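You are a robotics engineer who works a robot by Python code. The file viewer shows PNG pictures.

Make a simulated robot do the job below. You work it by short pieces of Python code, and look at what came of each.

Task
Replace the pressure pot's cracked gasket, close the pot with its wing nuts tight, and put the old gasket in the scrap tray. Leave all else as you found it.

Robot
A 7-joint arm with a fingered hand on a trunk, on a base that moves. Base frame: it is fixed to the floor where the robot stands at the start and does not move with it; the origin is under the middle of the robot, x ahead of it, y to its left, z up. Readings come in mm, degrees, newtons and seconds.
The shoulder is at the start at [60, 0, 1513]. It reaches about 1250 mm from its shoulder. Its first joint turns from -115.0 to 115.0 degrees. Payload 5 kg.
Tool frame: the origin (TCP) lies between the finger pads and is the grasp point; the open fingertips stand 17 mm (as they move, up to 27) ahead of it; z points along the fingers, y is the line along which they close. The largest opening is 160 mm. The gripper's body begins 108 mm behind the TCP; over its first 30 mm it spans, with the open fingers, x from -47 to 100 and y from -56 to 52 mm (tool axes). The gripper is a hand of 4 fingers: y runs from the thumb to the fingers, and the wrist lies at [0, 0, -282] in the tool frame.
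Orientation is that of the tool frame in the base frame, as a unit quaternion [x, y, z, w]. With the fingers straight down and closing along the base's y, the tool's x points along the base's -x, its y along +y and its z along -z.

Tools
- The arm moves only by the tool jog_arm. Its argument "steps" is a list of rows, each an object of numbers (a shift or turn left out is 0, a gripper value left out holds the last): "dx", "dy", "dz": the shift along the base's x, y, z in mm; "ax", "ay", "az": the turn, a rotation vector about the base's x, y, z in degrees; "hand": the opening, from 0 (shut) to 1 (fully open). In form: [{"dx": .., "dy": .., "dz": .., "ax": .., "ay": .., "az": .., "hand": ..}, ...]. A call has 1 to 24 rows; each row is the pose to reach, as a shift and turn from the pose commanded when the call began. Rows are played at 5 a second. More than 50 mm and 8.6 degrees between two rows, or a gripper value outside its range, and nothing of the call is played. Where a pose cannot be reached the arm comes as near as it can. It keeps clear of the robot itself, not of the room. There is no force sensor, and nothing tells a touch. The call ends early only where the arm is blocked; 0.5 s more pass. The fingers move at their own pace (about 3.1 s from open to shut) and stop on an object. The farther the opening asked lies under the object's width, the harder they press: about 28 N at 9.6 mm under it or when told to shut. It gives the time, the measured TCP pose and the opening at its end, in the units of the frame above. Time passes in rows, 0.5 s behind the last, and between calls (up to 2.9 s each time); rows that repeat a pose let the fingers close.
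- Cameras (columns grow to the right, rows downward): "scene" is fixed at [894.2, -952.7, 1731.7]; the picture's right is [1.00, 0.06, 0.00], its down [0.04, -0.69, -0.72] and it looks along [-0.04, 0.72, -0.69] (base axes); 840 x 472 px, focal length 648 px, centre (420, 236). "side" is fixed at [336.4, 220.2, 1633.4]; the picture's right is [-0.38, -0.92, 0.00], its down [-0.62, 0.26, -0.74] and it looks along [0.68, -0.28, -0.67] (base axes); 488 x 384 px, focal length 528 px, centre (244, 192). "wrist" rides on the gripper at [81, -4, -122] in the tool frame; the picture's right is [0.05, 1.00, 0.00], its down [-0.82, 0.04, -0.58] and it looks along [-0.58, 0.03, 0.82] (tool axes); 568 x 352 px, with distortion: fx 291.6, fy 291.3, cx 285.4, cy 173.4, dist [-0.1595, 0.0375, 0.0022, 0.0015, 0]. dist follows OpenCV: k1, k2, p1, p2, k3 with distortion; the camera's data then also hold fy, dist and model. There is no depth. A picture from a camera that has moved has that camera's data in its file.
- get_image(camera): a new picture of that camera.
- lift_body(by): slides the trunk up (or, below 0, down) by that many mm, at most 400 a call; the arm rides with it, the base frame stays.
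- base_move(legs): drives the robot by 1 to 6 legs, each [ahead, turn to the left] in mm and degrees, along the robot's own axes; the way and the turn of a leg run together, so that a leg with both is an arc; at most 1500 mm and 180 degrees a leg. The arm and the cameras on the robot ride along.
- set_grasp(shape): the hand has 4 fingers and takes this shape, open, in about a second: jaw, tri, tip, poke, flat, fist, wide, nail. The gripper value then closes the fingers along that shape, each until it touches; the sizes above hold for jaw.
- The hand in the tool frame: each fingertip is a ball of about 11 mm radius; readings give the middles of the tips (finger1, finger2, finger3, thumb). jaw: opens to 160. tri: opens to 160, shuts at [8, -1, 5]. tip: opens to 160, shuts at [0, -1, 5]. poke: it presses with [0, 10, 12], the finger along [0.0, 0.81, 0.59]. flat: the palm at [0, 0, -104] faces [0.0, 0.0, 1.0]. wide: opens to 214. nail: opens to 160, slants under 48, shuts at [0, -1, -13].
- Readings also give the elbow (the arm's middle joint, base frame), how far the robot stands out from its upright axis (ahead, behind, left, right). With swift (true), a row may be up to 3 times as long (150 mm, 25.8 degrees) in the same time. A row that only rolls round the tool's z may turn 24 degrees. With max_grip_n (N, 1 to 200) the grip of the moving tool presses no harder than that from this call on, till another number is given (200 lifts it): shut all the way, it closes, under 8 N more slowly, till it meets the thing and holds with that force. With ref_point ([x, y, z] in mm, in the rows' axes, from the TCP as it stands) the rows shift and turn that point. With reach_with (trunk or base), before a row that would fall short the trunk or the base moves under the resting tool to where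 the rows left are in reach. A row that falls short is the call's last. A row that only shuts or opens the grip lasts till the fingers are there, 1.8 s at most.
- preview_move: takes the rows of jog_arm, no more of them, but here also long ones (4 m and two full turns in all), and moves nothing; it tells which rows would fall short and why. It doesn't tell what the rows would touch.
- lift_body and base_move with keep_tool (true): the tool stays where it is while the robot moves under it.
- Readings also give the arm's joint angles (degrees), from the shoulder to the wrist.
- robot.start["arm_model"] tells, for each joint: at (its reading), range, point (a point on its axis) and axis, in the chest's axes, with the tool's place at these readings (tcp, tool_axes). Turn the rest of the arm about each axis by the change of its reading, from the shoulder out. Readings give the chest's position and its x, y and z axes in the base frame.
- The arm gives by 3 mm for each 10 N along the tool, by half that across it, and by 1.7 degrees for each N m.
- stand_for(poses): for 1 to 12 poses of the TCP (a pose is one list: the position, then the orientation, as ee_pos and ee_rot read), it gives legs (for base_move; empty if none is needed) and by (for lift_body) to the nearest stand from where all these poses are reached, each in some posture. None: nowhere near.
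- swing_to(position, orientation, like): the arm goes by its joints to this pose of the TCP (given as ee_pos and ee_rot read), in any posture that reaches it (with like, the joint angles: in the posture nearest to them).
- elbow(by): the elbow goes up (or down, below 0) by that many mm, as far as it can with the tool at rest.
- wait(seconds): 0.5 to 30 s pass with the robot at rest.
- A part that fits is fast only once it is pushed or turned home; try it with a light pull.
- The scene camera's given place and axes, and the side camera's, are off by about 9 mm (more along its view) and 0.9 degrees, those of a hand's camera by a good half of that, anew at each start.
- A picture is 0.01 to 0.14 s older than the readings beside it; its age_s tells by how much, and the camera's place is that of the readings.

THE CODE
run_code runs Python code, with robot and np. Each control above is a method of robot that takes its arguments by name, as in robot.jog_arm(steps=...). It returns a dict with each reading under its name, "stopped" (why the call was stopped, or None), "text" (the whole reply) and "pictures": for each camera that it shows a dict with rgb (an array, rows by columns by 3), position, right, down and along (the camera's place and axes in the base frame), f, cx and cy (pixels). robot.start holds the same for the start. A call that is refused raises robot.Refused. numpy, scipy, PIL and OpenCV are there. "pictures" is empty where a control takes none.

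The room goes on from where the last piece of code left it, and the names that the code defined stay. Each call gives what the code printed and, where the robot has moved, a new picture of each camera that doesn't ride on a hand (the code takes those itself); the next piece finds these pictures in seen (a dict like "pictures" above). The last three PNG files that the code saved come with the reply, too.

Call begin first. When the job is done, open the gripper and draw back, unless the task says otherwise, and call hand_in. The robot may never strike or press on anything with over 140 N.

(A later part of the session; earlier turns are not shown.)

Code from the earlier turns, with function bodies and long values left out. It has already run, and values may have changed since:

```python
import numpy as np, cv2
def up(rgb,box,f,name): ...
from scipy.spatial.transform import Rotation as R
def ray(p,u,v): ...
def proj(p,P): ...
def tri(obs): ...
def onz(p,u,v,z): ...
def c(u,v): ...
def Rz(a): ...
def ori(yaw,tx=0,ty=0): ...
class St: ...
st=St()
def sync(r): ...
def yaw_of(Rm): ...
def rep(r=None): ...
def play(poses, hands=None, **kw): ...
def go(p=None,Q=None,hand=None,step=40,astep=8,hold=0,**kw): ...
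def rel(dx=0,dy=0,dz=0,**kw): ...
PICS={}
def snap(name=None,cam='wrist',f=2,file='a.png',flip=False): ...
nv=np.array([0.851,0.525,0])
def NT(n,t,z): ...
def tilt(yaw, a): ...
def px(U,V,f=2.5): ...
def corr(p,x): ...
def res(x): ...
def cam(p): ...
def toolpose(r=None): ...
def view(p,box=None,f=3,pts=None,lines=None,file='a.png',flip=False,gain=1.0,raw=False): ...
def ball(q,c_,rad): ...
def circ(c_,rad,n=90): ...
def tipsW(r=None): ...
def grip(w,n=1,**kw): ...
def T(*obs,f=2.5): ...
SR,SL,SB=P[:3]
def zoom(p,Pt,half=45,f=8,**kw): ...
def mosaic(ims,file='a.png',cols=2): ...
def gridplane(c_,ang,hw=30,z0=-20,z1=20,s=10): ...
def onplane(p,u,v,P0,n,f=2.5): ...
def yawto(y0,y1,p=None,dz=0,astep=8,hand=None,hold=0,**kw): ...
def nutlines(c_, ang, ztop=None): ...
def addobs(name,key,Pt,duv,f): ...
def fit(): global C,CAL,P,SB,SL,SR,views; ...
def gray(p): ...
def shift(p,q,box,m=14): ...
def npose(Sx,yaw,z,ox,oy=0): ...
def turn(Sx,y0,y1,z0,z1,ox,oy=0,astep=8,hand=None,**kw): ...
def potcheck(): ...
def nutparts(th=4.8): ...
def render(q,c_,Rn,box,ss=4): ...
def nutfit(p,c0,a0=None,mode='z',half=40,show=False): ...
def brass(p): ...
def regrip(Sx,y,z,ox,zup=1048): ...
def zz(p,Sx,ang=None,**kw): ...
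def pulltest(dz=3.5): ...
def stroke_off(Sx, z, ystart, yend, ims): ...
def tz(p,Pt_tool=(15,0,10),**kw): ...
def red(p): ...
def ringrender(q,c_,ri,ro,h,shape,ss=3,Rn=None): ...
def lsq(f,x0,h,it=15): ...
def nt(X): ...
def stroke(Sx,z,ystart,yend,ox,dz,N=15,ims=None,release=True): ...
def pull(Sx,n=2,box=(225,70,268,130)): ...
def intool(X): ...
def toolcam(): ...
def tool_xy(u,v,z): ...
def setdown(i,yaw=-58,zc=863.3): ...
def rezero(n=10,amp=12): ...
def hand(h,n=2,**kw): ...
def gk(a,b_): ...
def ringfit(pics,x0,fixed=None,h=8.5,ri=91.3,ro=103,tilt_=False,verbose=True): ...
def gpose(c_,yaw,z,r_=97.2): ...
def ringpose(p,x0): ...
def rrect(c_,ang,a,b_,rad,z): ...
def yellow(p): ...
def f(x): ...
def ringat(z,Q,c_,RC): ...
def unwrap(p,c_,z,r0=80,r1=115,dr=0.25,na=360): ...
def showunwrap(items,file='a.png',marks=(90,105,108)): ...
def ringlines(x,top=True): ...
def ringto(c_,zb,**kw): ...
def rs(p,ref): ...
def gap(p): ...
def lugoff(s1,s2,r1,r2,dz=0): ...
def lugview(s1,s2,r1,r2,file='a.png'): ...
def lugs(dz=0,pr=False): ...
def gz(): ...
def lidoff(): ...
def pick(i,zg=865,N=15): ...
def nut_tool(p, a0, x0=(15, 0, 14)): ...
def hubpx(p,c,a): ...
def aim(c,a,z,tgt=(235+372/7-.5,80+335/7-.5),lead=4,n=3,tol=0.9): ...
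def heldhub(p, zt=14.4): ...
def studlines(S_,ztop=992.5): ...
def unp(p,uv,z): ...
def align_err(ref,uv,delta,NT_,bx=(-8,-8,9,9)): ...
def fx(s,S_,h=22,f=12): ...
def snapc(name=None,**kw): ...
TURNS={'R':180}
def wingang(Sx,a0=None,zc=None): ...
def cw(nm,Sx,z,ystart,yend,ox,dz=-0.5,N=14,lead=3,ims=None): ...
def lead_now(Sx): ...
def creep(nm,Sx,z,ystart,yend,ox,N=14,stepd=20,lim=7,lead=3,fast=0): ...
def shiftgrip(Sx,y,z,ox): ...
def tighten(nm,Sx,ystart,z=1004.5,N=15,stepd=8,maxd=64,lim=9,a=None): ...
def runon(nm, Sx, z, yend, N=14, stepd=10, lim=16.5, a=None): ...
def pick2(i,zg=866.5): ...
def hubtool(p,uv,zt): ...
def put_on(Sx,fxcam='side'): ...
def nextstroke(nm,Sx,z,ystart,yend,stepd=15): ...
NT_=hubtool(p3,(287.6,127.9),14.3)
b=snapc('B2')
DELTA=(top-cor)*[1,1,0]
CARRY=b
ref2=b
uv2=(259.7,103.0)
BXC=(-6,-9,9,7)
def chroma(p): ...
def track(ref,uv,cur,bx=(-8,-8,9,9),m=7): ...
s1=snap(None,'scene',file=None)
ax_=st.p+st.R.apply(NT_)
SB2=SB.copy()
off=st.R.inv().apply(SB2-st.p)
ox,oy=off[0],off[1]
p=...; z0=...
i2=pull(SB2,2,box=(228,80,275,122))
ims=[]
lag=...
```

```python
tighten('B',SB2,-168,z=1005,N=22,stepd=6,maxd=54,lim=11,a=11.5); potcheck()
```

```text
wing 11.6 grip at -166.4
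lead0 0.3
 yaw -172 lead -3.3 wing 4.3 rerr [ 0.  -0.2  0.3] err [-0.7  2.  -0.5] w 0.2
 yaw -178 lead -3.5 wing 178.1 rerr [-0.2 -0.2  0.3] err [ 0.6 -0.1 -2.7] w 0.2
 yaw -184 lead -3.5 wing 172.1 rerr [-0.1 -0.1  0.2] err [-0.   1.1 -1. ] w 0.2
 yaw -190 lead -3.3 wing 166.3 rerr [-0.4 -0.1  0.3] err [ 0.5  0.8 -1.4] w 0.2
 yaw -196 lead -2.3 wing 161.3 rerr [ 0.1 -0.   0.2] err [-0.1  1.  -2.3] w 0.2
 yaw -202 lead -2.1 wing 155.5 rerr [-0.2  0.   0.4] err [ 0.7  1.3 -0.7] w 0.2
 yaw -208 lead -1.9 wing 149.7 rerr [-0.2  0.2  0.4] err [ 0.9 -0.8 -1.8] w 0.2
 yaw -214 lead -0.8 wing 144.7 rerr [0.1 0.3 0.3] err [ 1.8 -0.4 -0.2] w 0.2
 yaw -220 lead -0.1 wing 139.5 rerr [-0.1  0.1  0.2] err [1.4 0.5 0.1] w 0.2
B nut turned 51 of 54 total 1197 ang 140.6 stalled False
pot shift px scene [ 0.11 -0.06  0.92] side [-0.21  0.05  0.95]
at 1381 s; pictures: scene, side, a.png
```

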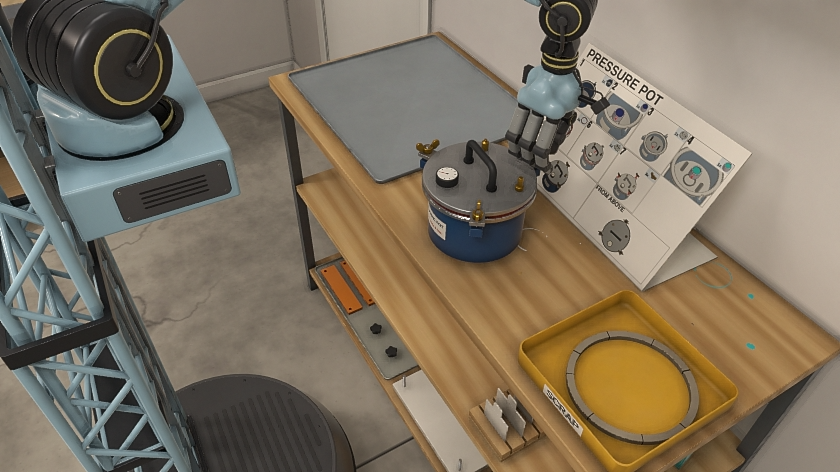

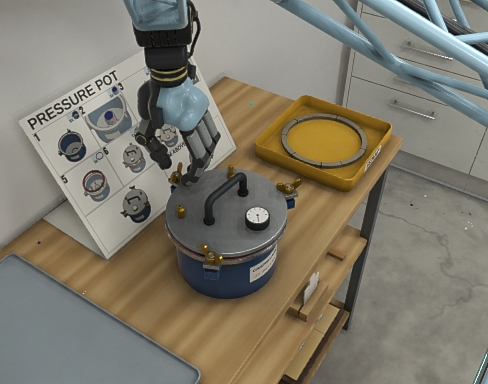

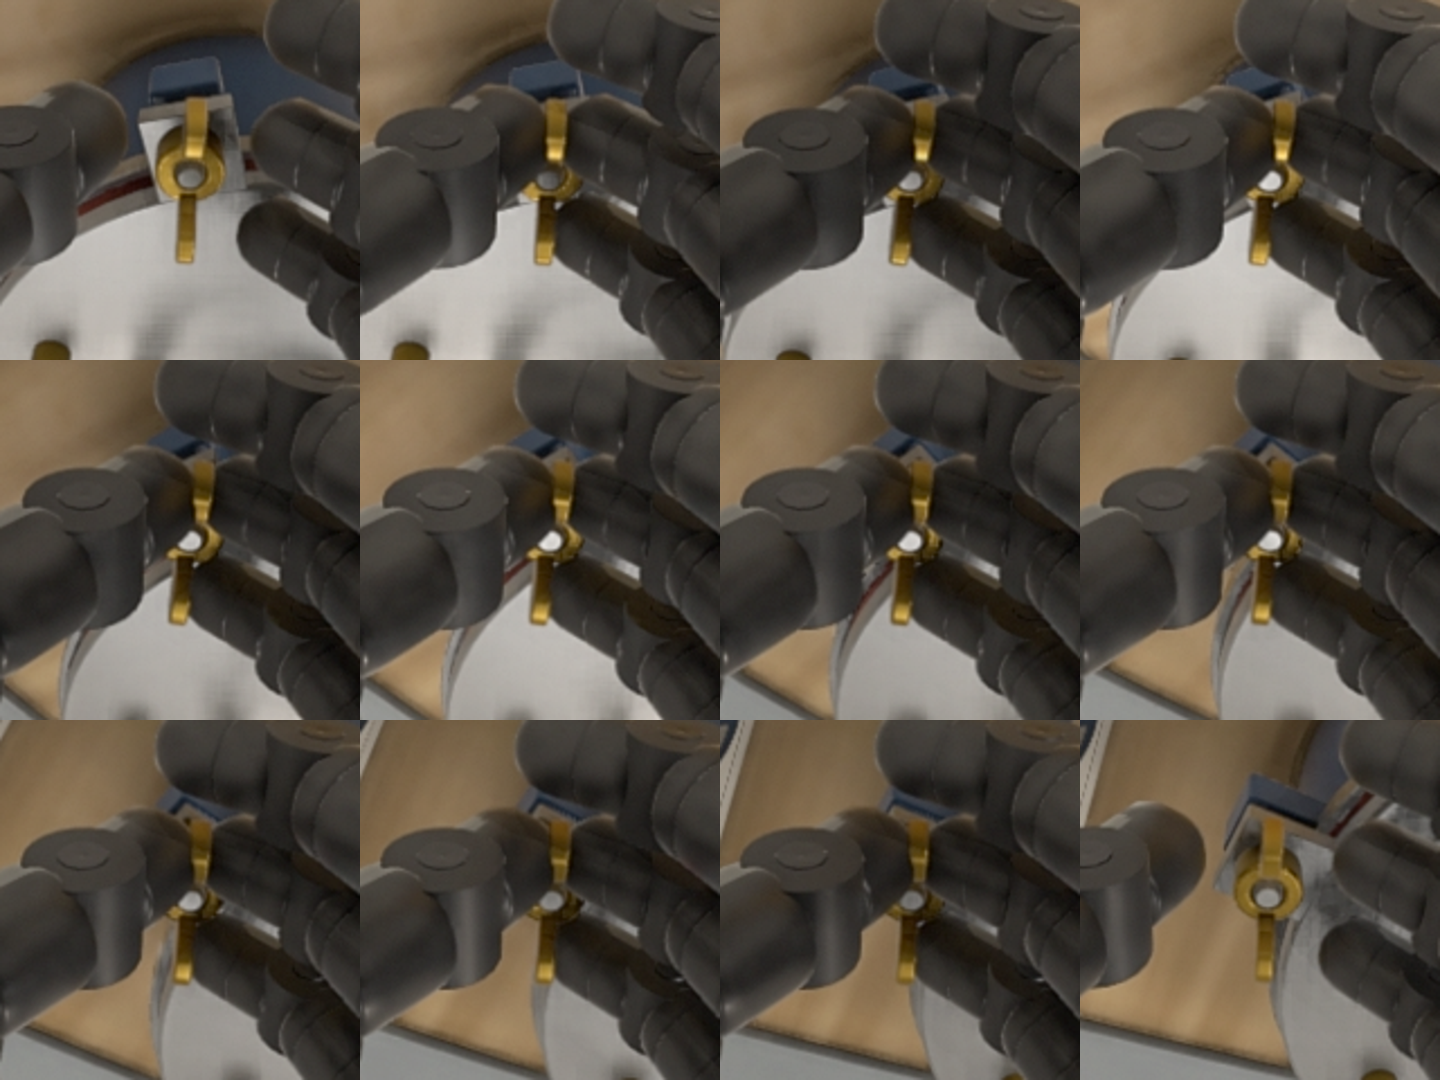

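```python
def tight_on(nm,Sx,z,N=25,stepd=6,maxd=48,lim=10):
    a,c_,e,p=wingang(Sx,st.yaw); y0=st.yaw
    grip(0,2,max_grip_n=N); l,p=lead_now(Sx); ims=[zz(p,Sx).resize((360,360))]; y=y0; stalled=False; print('wing %.1f lead0 %.1f'%(a%180,l))
    while y>y0-maxd+1:
        turn(Sx,y,y-stepd,z,z,-15,astep=3); y-=stepd
        l,p=lead_now(Sx); Rm=R.from_quat(st.r['ee_rot']); re=(Rm*st.R.inv()).as_rotvec(degrees=True)
        print(' yaw %.0f lead %.1f wing %.1f'%(y,l,(y+l)%180),'rerr',re.round(1),'err',(np.array(st.r['ee_pos'])-st.p).round(1),'w',st.r['gripper_width'],'J7',st.r['joint angles'][6]); ims.append(zz(p,Sx).resize((360,360)))
        if l>lim: stalled=True; break
    grip(30,2); a2,c2,e2,p2=wingang(Sx,y+l); ims.append(zz(p2,Sx).resize((360,360)))
    want=y0-y; d=want+((a-a2-want+90)%180-90); TURNS[nm]+=d
    print(nm,'nut turned %.0f of %.0f'%(d,want),'total %.0f'%TURNS[nm],'ang %.1f'%(a2%180),'stalled',stalled)
    mosaic(ims[-12:],'a.png',4); return stalled
tight_on('B',SB2,1005); potcheck(); print(SB@nv, np.degrees(np.arctan2(nv[1],nv[0])))
```

```text
wing 140.6 lead0 -0.3
 yaw -226 lead 0.8 wing 134.4 rerr [-0.2 -0.1  0.7] err [ 1.5  0.6 -1.1] w 0.0 J7 118.3
 yaw -232 lead 0.9 wing 128.4 rerr [0.1 0.1 0.7] err [ 1.  1. -1.] w 0.0 J7 123.8
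 yaw -238 lead 0.9 wing 122.5 rerr [0.1 0.2 0.5] err [ 0.7 -0.6 -0.9] w 0.0 J7 129.3
 yaw -244 lead 1.5 wing 117.0 rerr [-0.   0.2  0.4] err [ 0.3 -0.  -1. ] w 0.0 J7 134.9
 yaw -250 lead 2.0 wing 111.6 rerr [0.2 0.3 1. ] err [0.6 0.5 0.7] w 0.0 J7 139.9
 yaw -256 lead 2.3 wing 105.9 rerr [-0.2 -0.   0.8] err [ 0.7  0.9 -0.4] w 0.0 J7 145.3
 yaw -262 lead 3.2 wing 100.7 rerr [0.2 0.2 0.8] err [-0.4 -0.7 -0.8] w 0.0 J7 150.9
 yaw -268 lead 3.9 wing 95.5 rerr [-0.   0.3  0.7] err [1.5 0.7 0.3] w 0.0 J7 156.6
B nut turned 43 of 48 total 1240 ang 97.6 stalled False
pot shift px scene [ 0.08 -0.05  0.92] side [-0.21  0.08  0.95]
928.6102647650252 31.67131852410662
at 1392 s; pictures: scene, side, a.png
```

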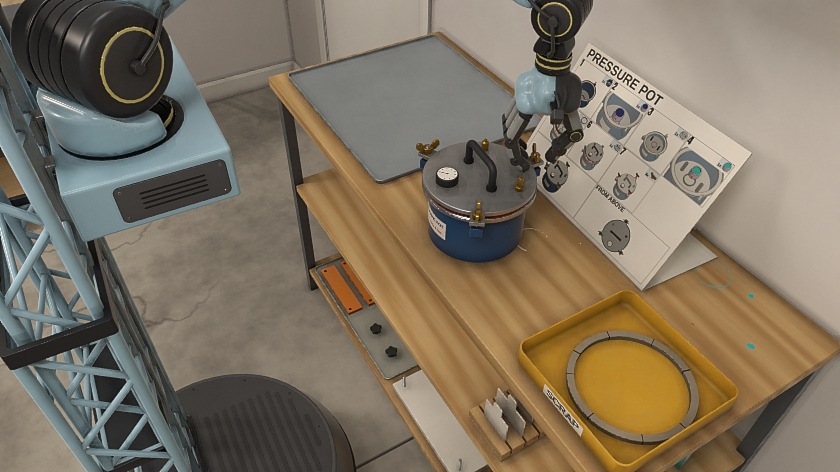

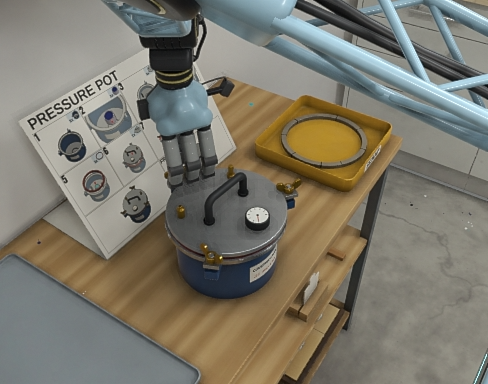

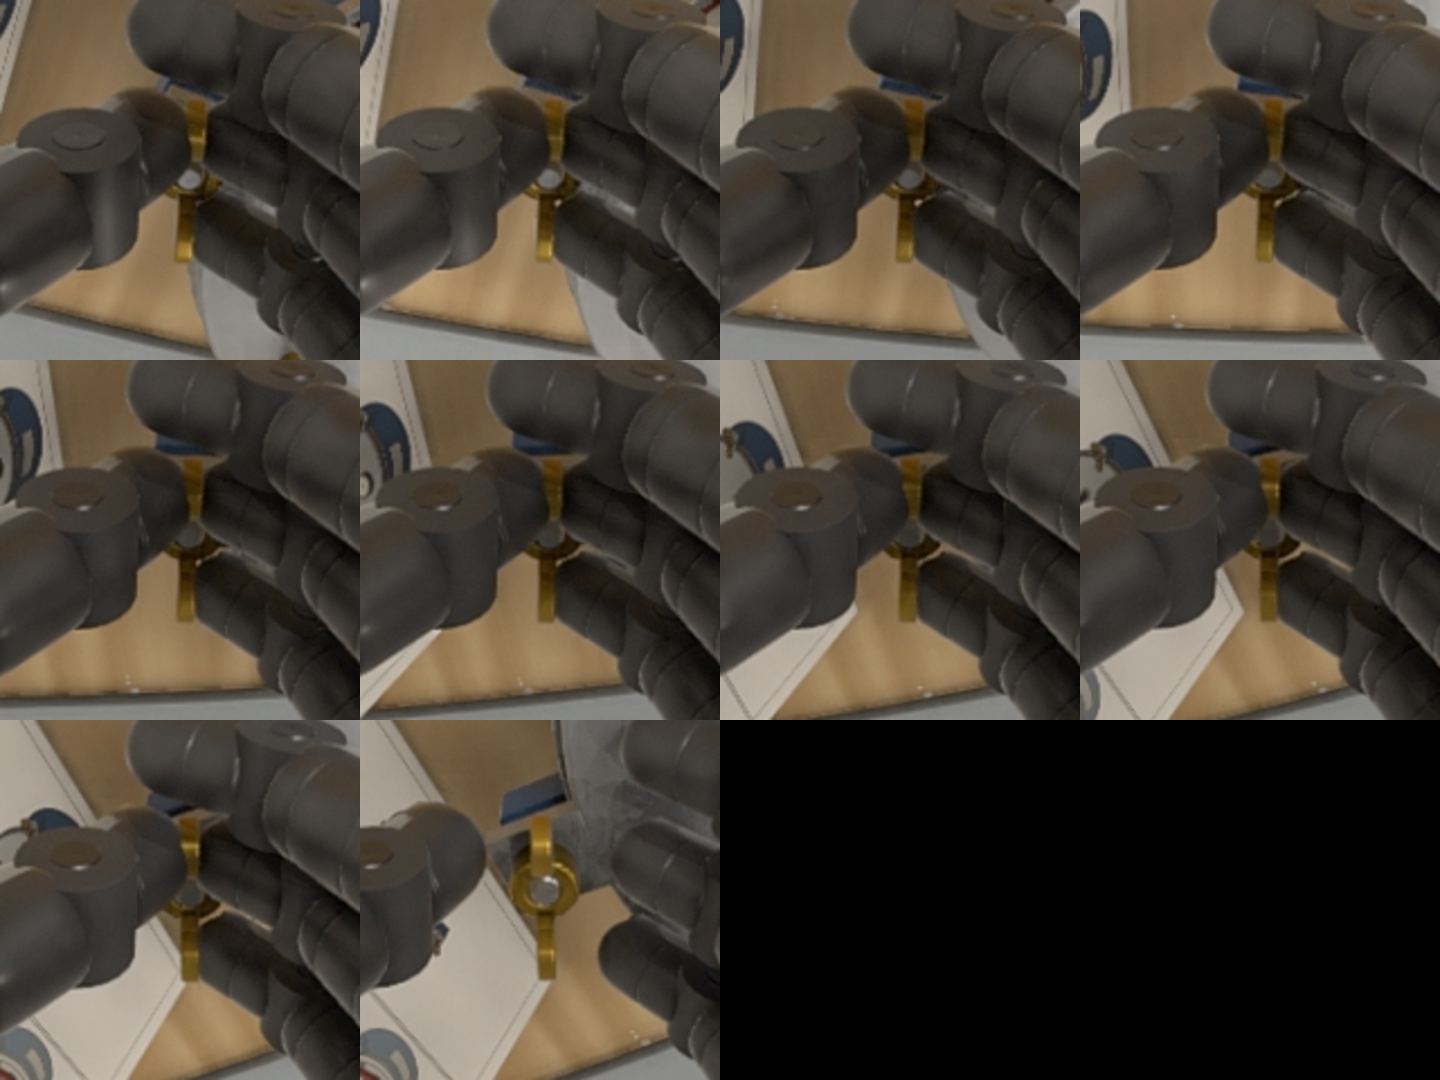

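```python
shiftgrip(SB2,-80,1005,-15)
tight_on('B',SB2,1005,stepd=5,maxd=40,lim=9); potcheck()
```

```text
wing 98.6 lead0 -2.0
 yaw -85 lead 1.8 wing 96.8 rerr [0.  0.  0.5] err [1.1 0.8 1.1] w 0.0 J7 2.1
 yaw -90 lead 3.3 wing 93.3 rerr [-0.2 -0.2  0.9] err [-1.6  1.1  1.3] w 0.0 J7 5.9
 yaw -95 lead 4.2 wing 89.2 rerr [-0.1 -0.2  1. ] err [-2.   0.4  0.3] w 0.0 J7 8.7
 yaw -100 lead 4.4 wing 84.4 rerr [-0.1  0.1  0.9] err [0.3 1.2 1.1] w 0.0 J7 12.7
 yaw -105 lead 5.0 wing 80.0 rerr [-0.  -0.3  1.4] err [-1.4  1.4  0.1] w 0.0 J7 16.2
 yaw -110 lead 5.1 wing 75.1 rerr [-0.5  0.1  1.2] err [-0.8  0.9  0.7] w 0.0 J7 20.8
 yaw -115 lead 5.1 wing 70.1 rerr [-0.3 -0.   1.2] err [-1.4  0.6  0.9] w 0.0 J7 24.6
 yaw -120 lead 5.2 wing 65.2 rerr [ 0.  -0.3  1.3] err [-2.1  0.8  0.8] w 0.0 J7 28.5
B nut turned 30 of 40 total 1269 ang 69.1 stalled False
pot shift px scene [ 0.1  -0.06  0.93] side [-0.21  0.04  0.95]
at 1407 s; pictures: scene, side, a.png
```

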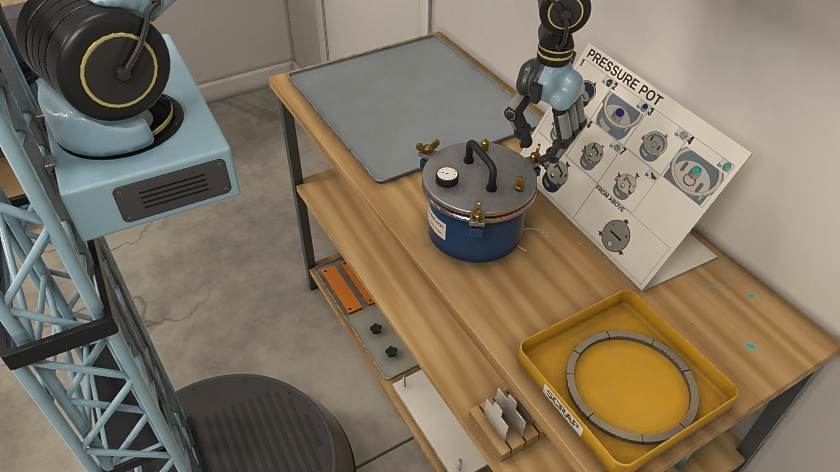

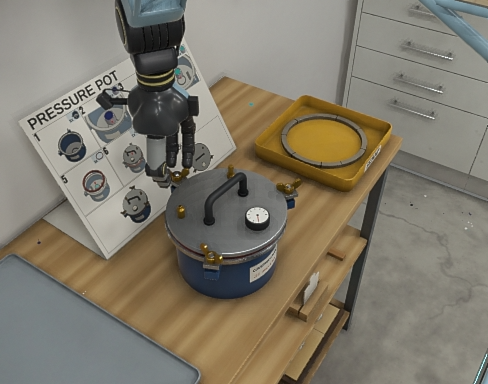

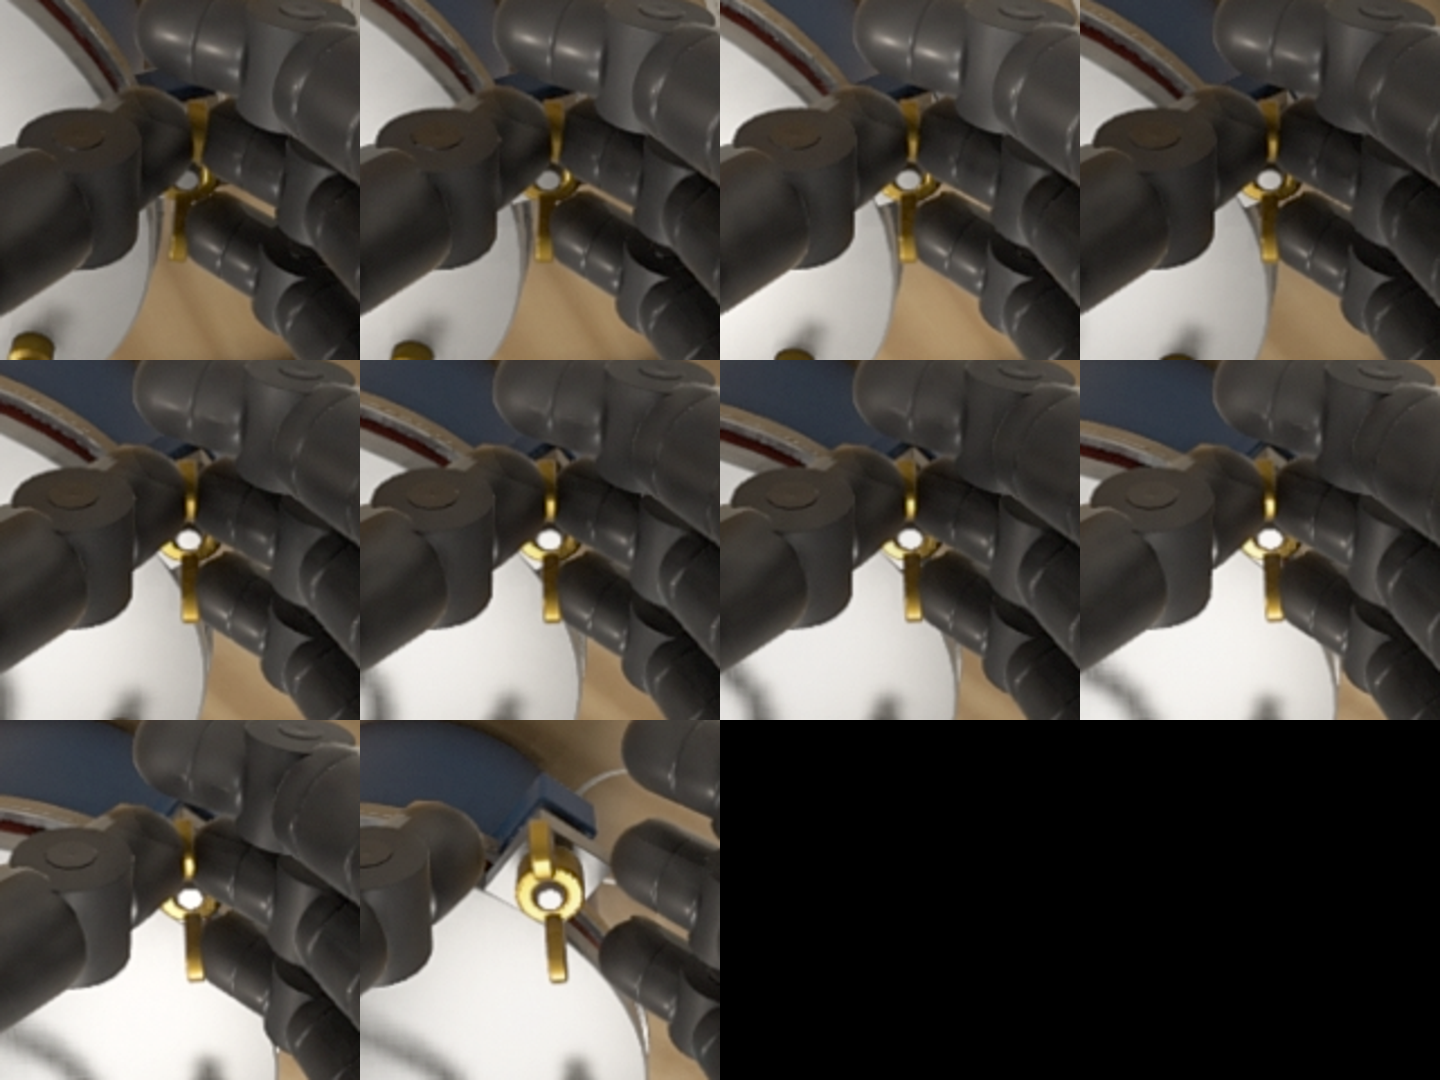

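```python
ims=[]
for k in ['r1','r2']+['g%d'%i for i in range(9)]:
    p=PICS[k]; q=cam(p); r=np.array(p['right']); yaw=np.degrees(np.arctan2(r[1],r[0]))-90-3
    try:
        c_,a,e=nutfit(p,SR); print(k,'yaw %.1f'%yaw,'wing %.1f'%(a%180),'lead %.1f'%((a-yaw+90)%180-90),c_.round(1),round(e)); ims.append(zz(p,SR).resize((360,360)))
    except Exception as ex: print(k,ex)
mosaic(ims,'a.png',4)
```

```text
r1 yaw -61.6 wing 118.9 lead 0.5 [ 947.6 -117.4  990.7] 178
r2 yaw -61.6 wing 117.9 lead -0.4 [ 946.5 -118.1  989.7] 203
g0 yaw -241.7 wing 118.6 lead 0.3 [ 947.4 -117.6  989.7] 200
g1 yaw -242.0 wing 118.6 lead 0.6 [ 945.1 -119.   988.3] 457
g2 yaw -211.9 wing 156.4 lead 8.3 [ 946.9 -117.7  989. ] 406
g3 yaw -61.7 wing 129.0 lead 10.7 [ 946.5 -118.1  988.8] 703
g4 yaw -62.0 wing 128.9 lead 10.9 [ 946.5 -118.1  993.1] 284
g5 yaw -230.9 wing 129.8 lead 0.7 [ 945.7 -118.9  993.5] 185
g6 yaw -61.8 wing 127.1 lead 8.9 [ 946.4 -118.2  987.1] 612
g7 yaw -61.8 wing 126.9 lead 8.7 [ 946.6 -118.1  987. ] 514
g8 yaw -61.9 wing 129.7 lead 11.6 [ 946.5 -118.1  989.9] 281
at 1407 s; pictures: a.png
```

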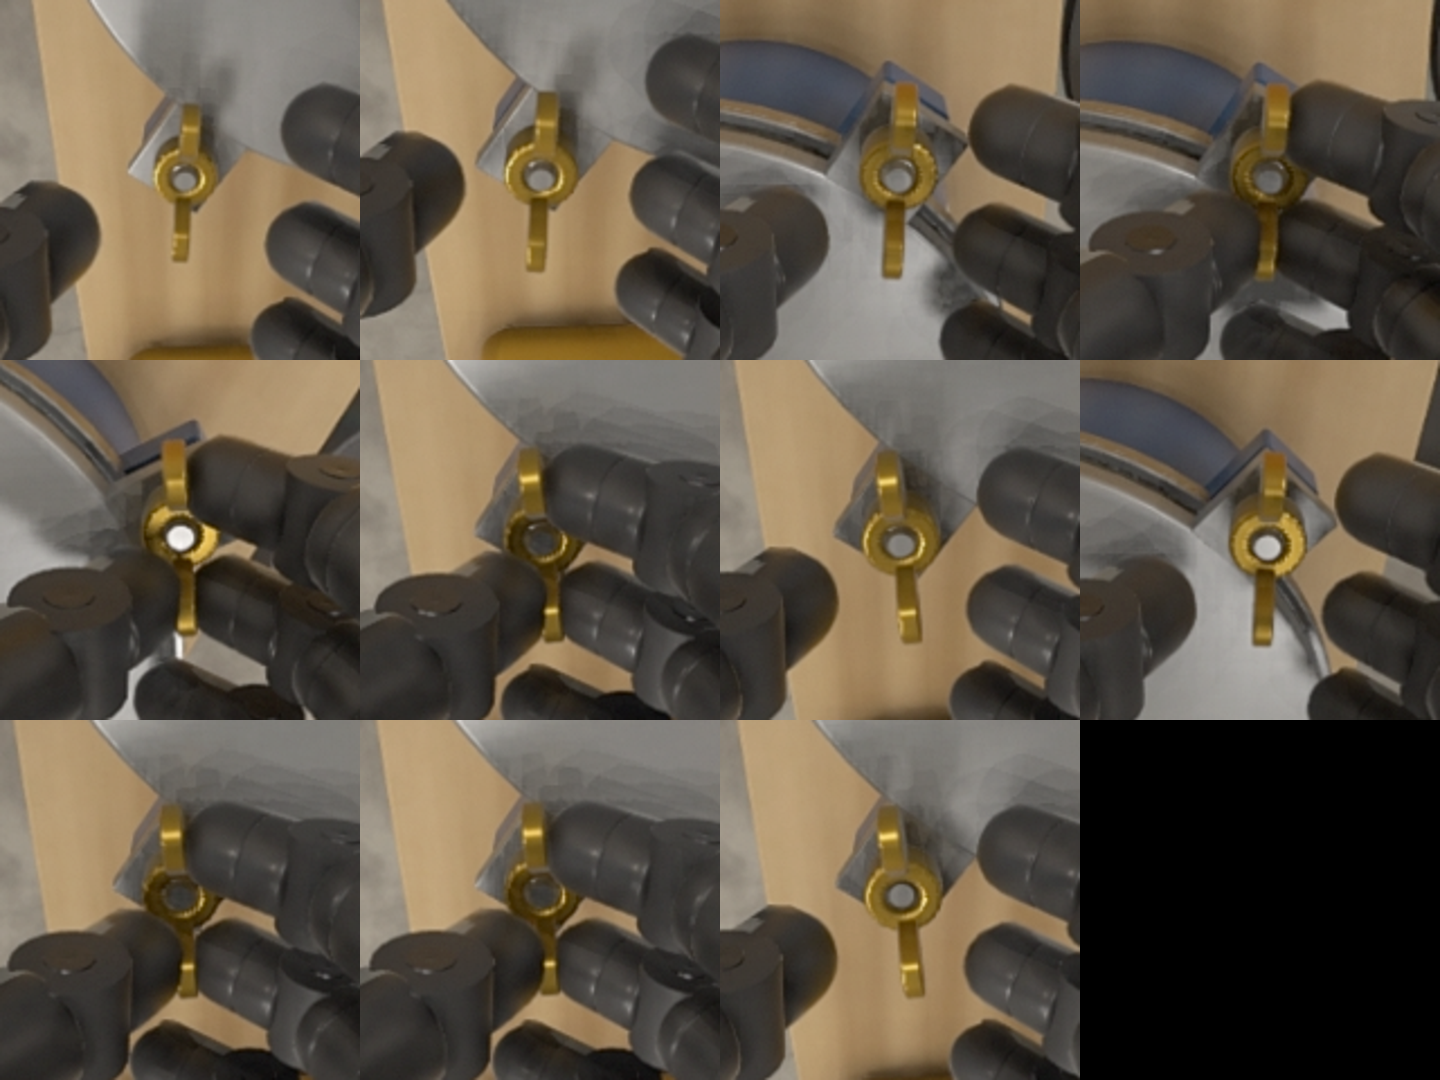

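```python
def goto_nut(Sx,y,z=1005):
    go([st.p[0],st.p[1],1080],step=15)
    yawto(st.yaw,y,p=npose(Sx,y,1080,0)[0],astep=8); go(*npose(Sx,y,1036,0),step=20,hold=1); rep()
    p=snapc(); c_,a,e=nutfit(p,Sx,y,mode='xy'); print('nut at',c_.round(1),'wing %.1f'%(a%180),round(e))
    S2=Sx.copy(); S2[:2]=(Sx[:2]+c_[:2])/2; y2=y+((a+2-y+90)%180-90)
    go(*npose(S2,y2,1030,-15)); go(*npose(S2,y2,z,-15),step=8,hold=1); st.ox=-15; st.yaw=y2; return S2
SL2=goto_nut(SL,25)
tight_on('L',SL2,1005,stepd=10,maxd=100,lim=5.5); potcheck()
```

```text
t 1414.1 pos [848.1, 64.7, 1034.4] err [-1.1  1.  -1.6] yaw 25.1 rerr [-0.1  0.3  0.1] w 30.6 J [-4.2, 33.4, 2.9, 126.8, -4.2, 20.0, -72.7]  
nut at [847.9  63.4 991.6] wing 25.4 154
wing 25.7 lead0 -2.1
 yaw 17 lead -1.8 wing 15.6 rerr [0.1 0.  0.5] err [-0.4 -0.1  0.5] w 0.3 J7 -66.9
 yaw 7 lead -1.2 wing 6.2 rerr [ 0.1 -0.1  0.4] err [ 0.6 -0.7  0.2] w 0.3 J7 -60.4
 yaw -3 lead -0.6 wing 176.7 rerr [0.4 0.3 0.8] err [0.1 0.4 0.2] w 0.3 J7 -54.4
 yaw -13 lead 0.4 wing 167.8 rerr [-0.1  0.1  0.6] err [ 0.3 -0.5  0.4] w 0.5 J7 -47.4
 yaw -23 lead 1.5 wing 158.8 rerr [-0.1  0.1  0.8] err [0.  0.6 0.5] w 0.2 J7 -42.8
 yaw -33 lead 2.2 wing 149.6 rerr [ 0.2 -0.1  0.8] err [0.3 0.2 1. ] w 0.2 J7 -36.5
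 yaw -43 lead 3.4 wing 140.7 rerr [ 0.  -0.3  0.7] err [-0.1 -0.6  1.3] w 0.2 J7 -29.5
 yaw -53 lead 4.8 wing 132.2 rerr [ 0.  -0.3  0.8] err [-0.4 -1.   1.2] w 0.2 J7 -22.8
 yaw -63 lead 4.9 wing 122.2 rerr [-0.1 -0.2  1. ] err [1.2 0.5 0.4] w 0.2 J7 -15.9
 yaw -73 lead 5.4 wing 112.8 rerr [-0.1 -0.2  0.8] err [-1.  -0.4  0. ] w 0.1 J7 -8.7
L nut turned 90 of 100 total 1235 ang 115.4 stalled False
pot shift px scene [ 0.09 -0.06  0.93] side [-0.44  0.24  0.91]
at 1431 s; pictures: scene, side, a.png
```

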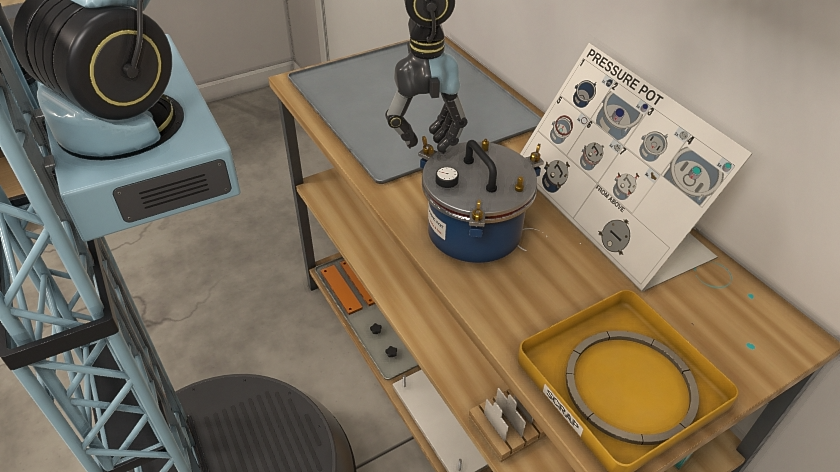

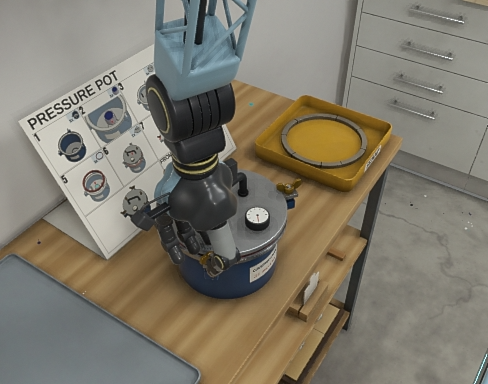

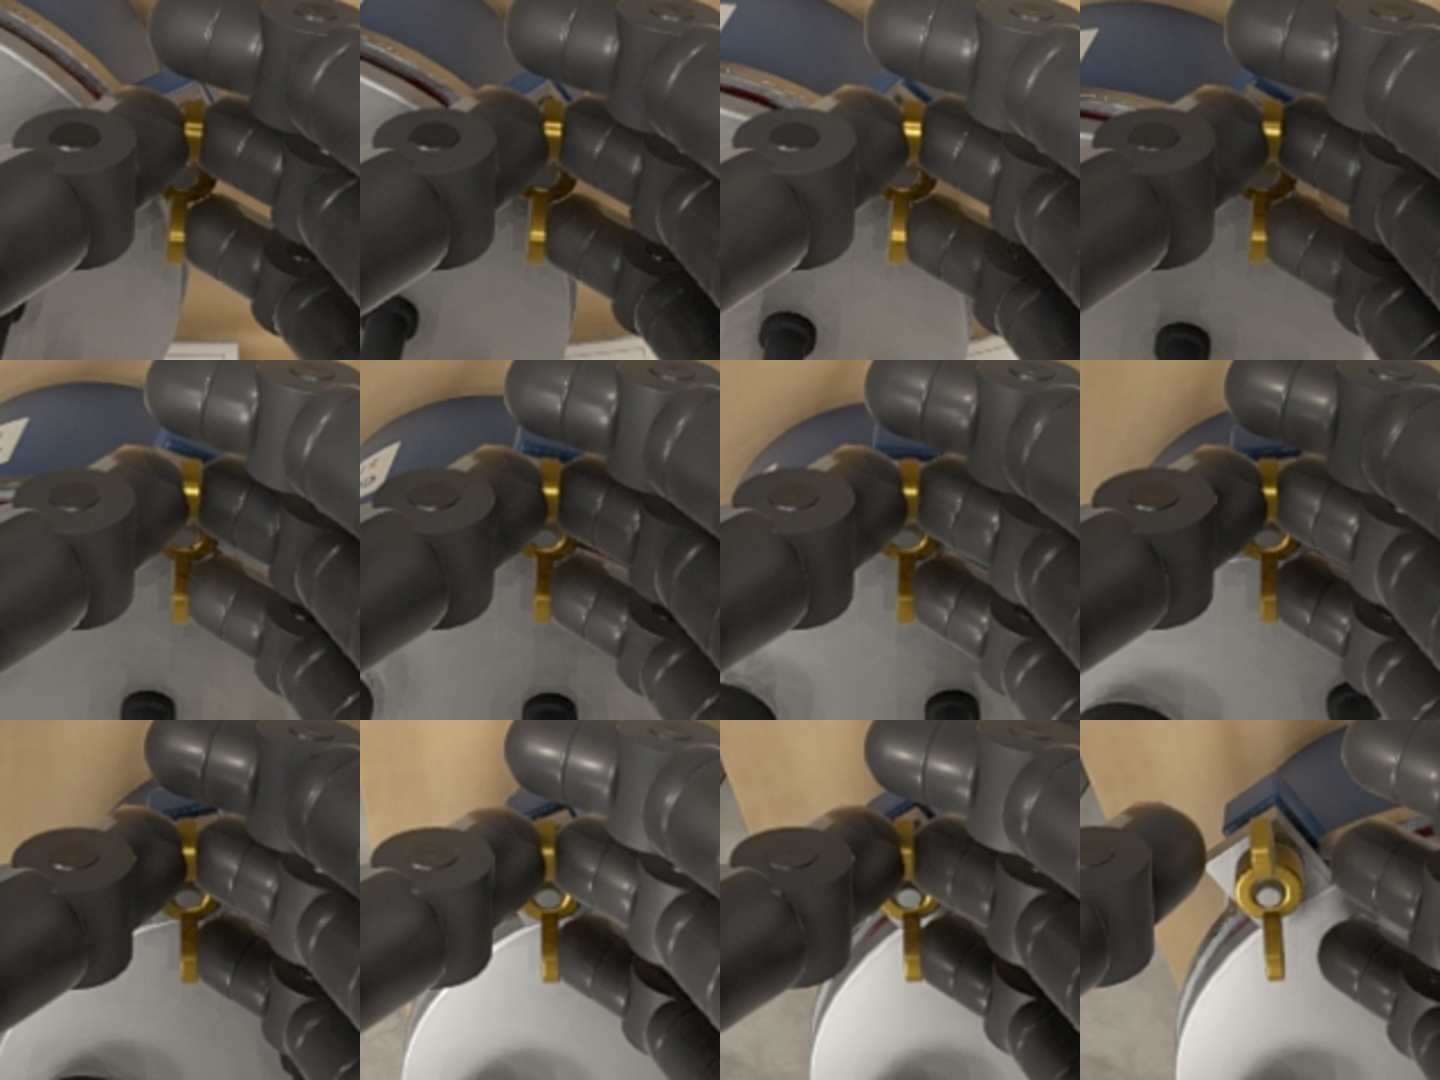

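```python
tight_on('L',SL2,1005,stepd=8,maxd=24,lim=9); potcheck()
SR2=goto_nut(SR,85)
tight_on('R',SR2,1005,stepd=10,maxd=100,lim=8); potcheck()
```

```text
wing 116.2 lead0 7.6
 yaw -81 lead 9.6 wing 109.0 rerr [-0.2 -0.1  1.3] err [-2.   0.9  0.8] w 2.4 J7 -3.2
L nut turned 3 of 8 total 1239 ang 112.8 stalled True
pot shift px scene [ 0.09 -0.06  0.93] side [-0.27  0.04  0.9 ]
t 1443.2 pos [946.0, -116.6, 1036.3] err [-0.8  1.3  0.3] yaw 84.9 rerr [ 0.   0.2 -0.1] w 30.2 J [26.6, 34.1, 11.7, 126.3, -18.4, 21.3, -142.7]  
nut at [ 945.2 -120.9  991.7] wing 86.1 230
wing 86.4 lead0 -8.2
 yaw 78 lead -9.1 wing 69.1 rerr [0.3 0.1 0.3] err [-1.   0.7 -0.7] w 0.0 J7 -138.3
 yaw 68 lead -7.7 wing 60.4 rerr [0.2 0.3 0.3] err [-0.1  0.3 -1.3] w 0.0 J7 -131.6
 yaw 58 lead -7.7 wing 50.5 rerr [0.2 0.3 0.3] err [-0.8  0.8  0. ] w 0.0 J7 -125.0
 yaw 48 lead -6.1 wing 42.0 rerr [0.1 0.3 0.3] err [ 0.9 -0.1 -0.1] w 0.0 J7 -120.1
 yaw 38 lead -5.1 wing 33.0 rerr [0.4 0.  0.6] err [-0.8  0.7 -0.4] w 0.0 J7 -113.7
 yaw 28 lead -3.8 wing 24.4 rerr [0.3 0.2 0.8] err [ 0.6 -0.   0.6] w 0.0 J7 -107.1
 yaw 18 lead -2.7 wing 15.4 rerr [0.2 0.  0.5] err [-0.9  1.4  0.4] w 0.0 J7 -100.2
 yaw 8 lead -1.0 wing 7.2 rerr [0.2 0.  1. ] err [-0.7 -0.2  0.3] w 0.0 J7 -93.9
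 yaw -2 lead 0.8 wing 178.9 rerr [0.2 0.1 0.8] err [-1.2 -0.2 -0.1] w 0.0 J7 -88.9
 yaw -12 lead 2.0 wing 170.1 rerr [0.2 0.1 1. ] err [0.6 0.5 0.8] w 0.0 J7 -82.1
R nut turned 94 of 100 total 1232 ang 172.1 stalled False
pot shift px scene [-0.   -0.24  0.84] side [-0.3   0.01  0.96]
at 1461 s; pictures: scene, side, a.png
```

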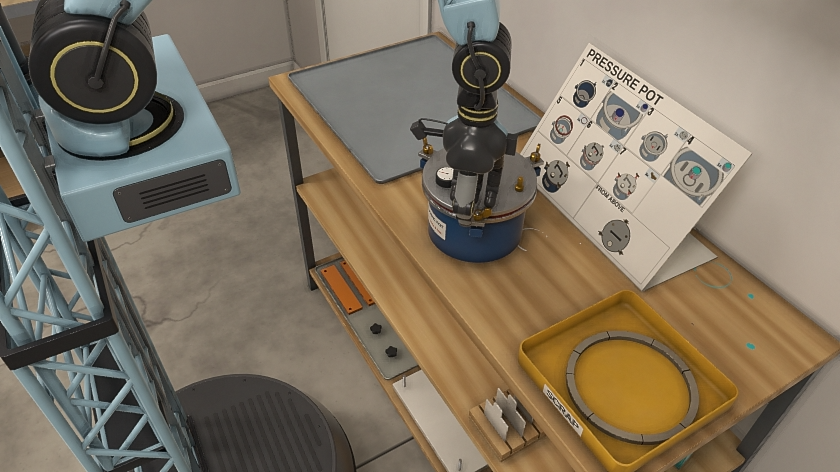

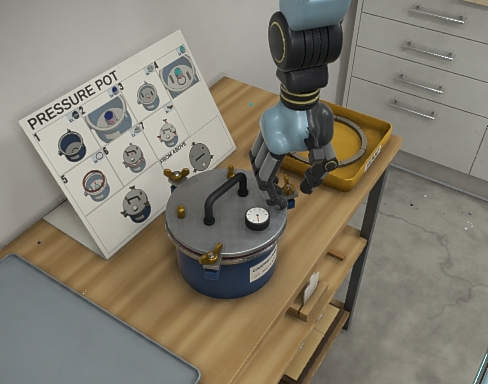

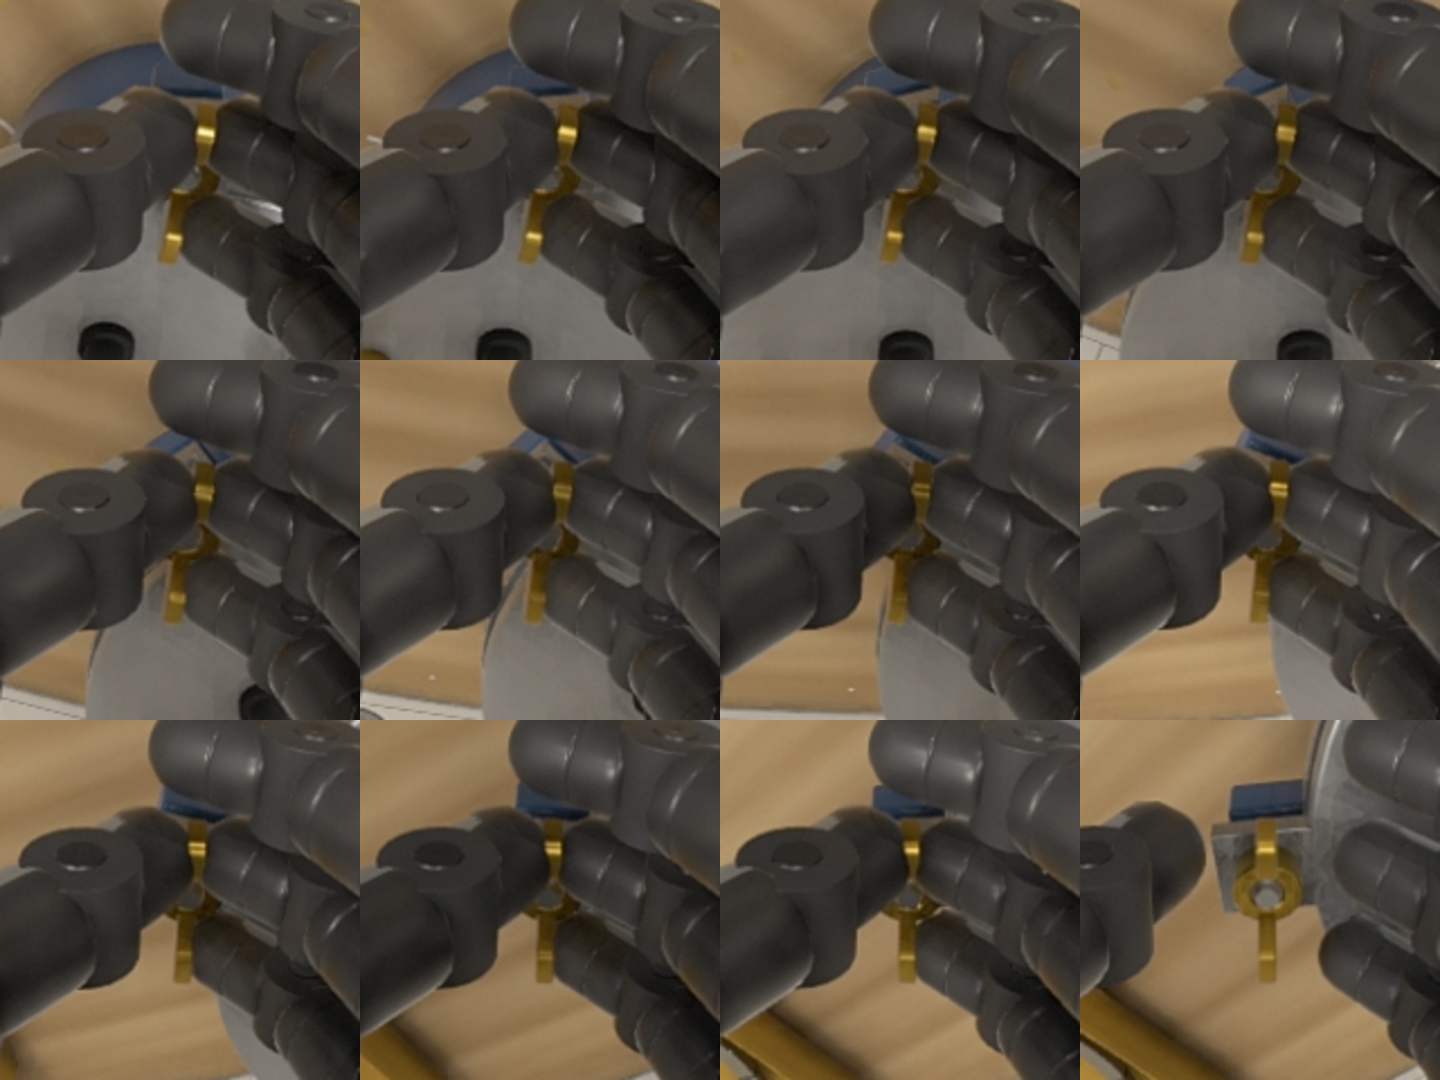

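```python
shiftgrip(SR2,-186,1005,-15)
tight_on('R',SR2,1005,stepd=7,maxd=28,lim=9); potcheck()
SL2=goto_nut(SL2,-66)
tight_on('L',SL2,1005,stepd=7,maxd=28,lim=9); potcheck()
```

```text
wing 171.8 lead0 -1.2
 yaw -193 lead 2.8 wing 169.8 rerr [-0.1  0.2  1.1] err [ 1.1  2.8 -1. ] w 0.1 J7 58.8
 yaw -200 lead 4.2 wing 164.2 rerr [-0.3  0.3  1.2] err [ 1.2  3.7 -0.4] w 0.1 J7 65.2
 yaw -207 lead 5.2 wing 158.2 rerr [0.1 0.2 1. ] err [ 0.5  3.4 -0.8] w 0.1 J7 71.0
 yaw -214 lead 6.0 wing 152.0 rerr [-0.1  0.   1.5] err [1.  2.7 0.6] w 0.1 J7 77.1
R nut turned 17 of 28 total 1249 ang 154.7 stalled False
pot shift px scene [-0.01 -0.19  0.77] side [-0.3   0.02  0.96]
t 1480.5 pos [848.9, 65.4, 1035.6] err [ 0.4  1.8 -0.4] yaw -66.1 rerr [-0.2  0.3 -0.1] w 28.1 J [-26.9, 35.7, -23.6, 126.7, 35.0, 24.2, -17.2]  
nut at [849.3  64.5 991.6] wing 113.7 190
wing 114.9 lead0 -0.8
 yaw -71 lead 3.0 wing 111.8 rerr [-0.1 -0.2  0.8] err [-1.4  0.  -0.5] w 0.1 J7 -14.1
 yaw -78 lead 5.0 wing 106.7 rerr [-0.2  0.1  0.8] err [-0.4 -0.1 -0.3] w 0.1 J7 -9.2
 yaw -85 lead 8.4 wing 103.1 rerr [-0.2  0.1  1.4] err [-0.8 -0.1 -0.2] w 0.3 J7 -4.2
 yaw -92 lead 13.9 wing 101.6 rerr [0.  0.2 1.8] err [-2.7 -0.1  0.8] w 0.6 J7 0.1
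L nut turned 8 of 28 total 1247 ang 106.7 stalled True
pot shift px scene [ 0.1  -0.08  0.92] side [-0.5   0.21  0.9 ]
at 1490 s; pictures: scene, side, a.png
```

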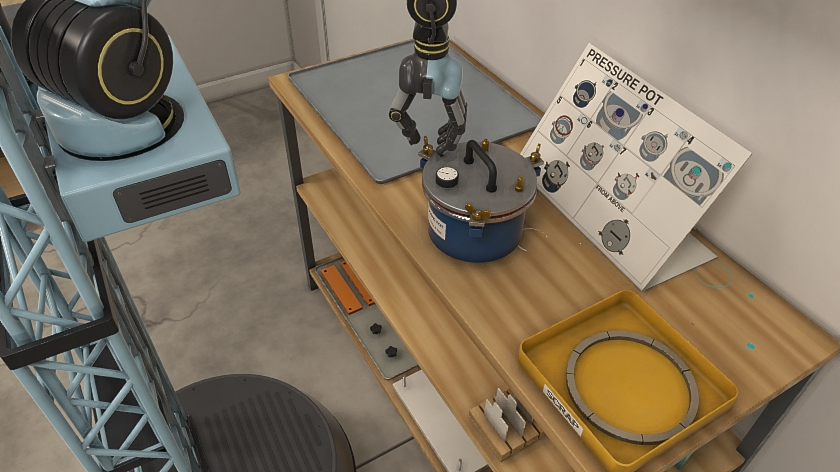

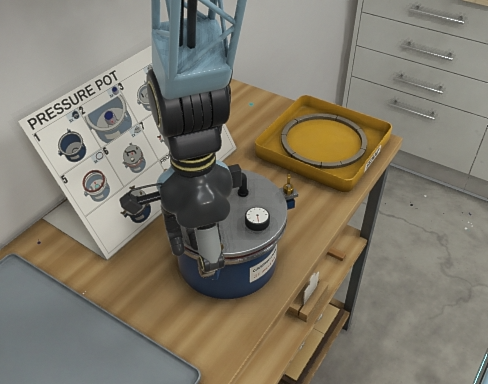

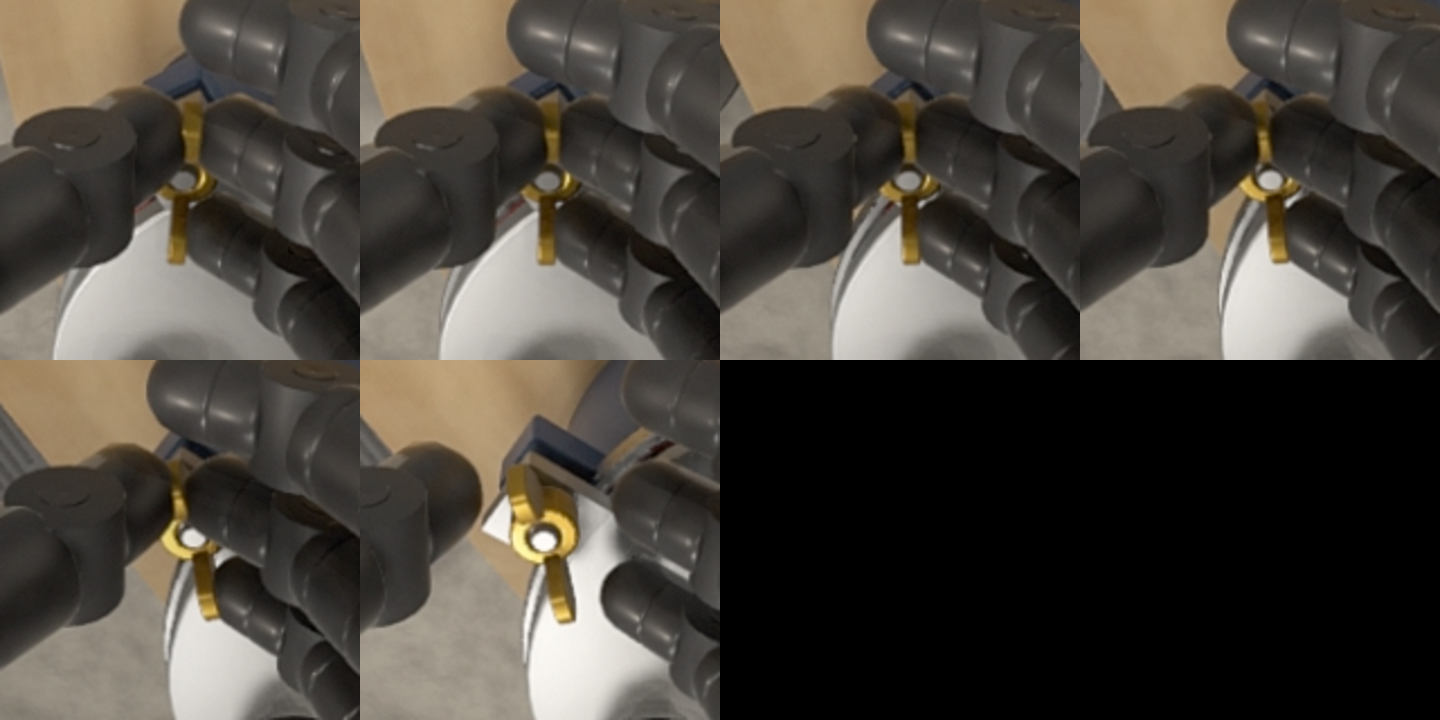

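```python
SR2=goto_nut(SR2,-203)
tight_on('R',SR2,1005,stepd=5,maxd=45,lim=9); potcheck()
```

```text
t 1495.4 pos [948.1, -118.9, 1036.5] err [2.1 0.5 0.5] yaw 157.3 rerr [0.  0.1 0.3] w 30.7 J [-26.7, 48.9, -53.3, 126.0, 65.8, 41.3, 70.8]  
nut at [ 944.6 -120.   991.7] wing 155.6 145
wing 155.4 lead0 -2.4
 yaw -207 lead 0.5 wing 153.1 rerr [ 0.2 -0.1  0.7] err [0.4 1.2 0. ] w 0.0 J7 70.7
 yaw -212 lead 3.7 wing 151.3 rerr [-0.   0.3  1.2] err [ 1.9  2.2 -2.1] w 0.1 J7 75.4
 yaw -217 lead 7.2 wing 149.8 rerr [-0.   0.3  1.2] err [ 2.2  1.6 -0.5] w 0.2 J7 79.9
 yaw -222 lead 10.6 wing 148.2 rerr [-0.1  0.1  1.4] err [ 1.7  1.3 -0.4] w 0.9 J7 84.1
R nut turned 2 of 20 total 1251 ang 153.2 stalled True
pot shift px scene [-0.01 -0.15  0.76] side [-0.33  0.01  0.95]
at 1504 s; pictures: scene, side, a.png
```

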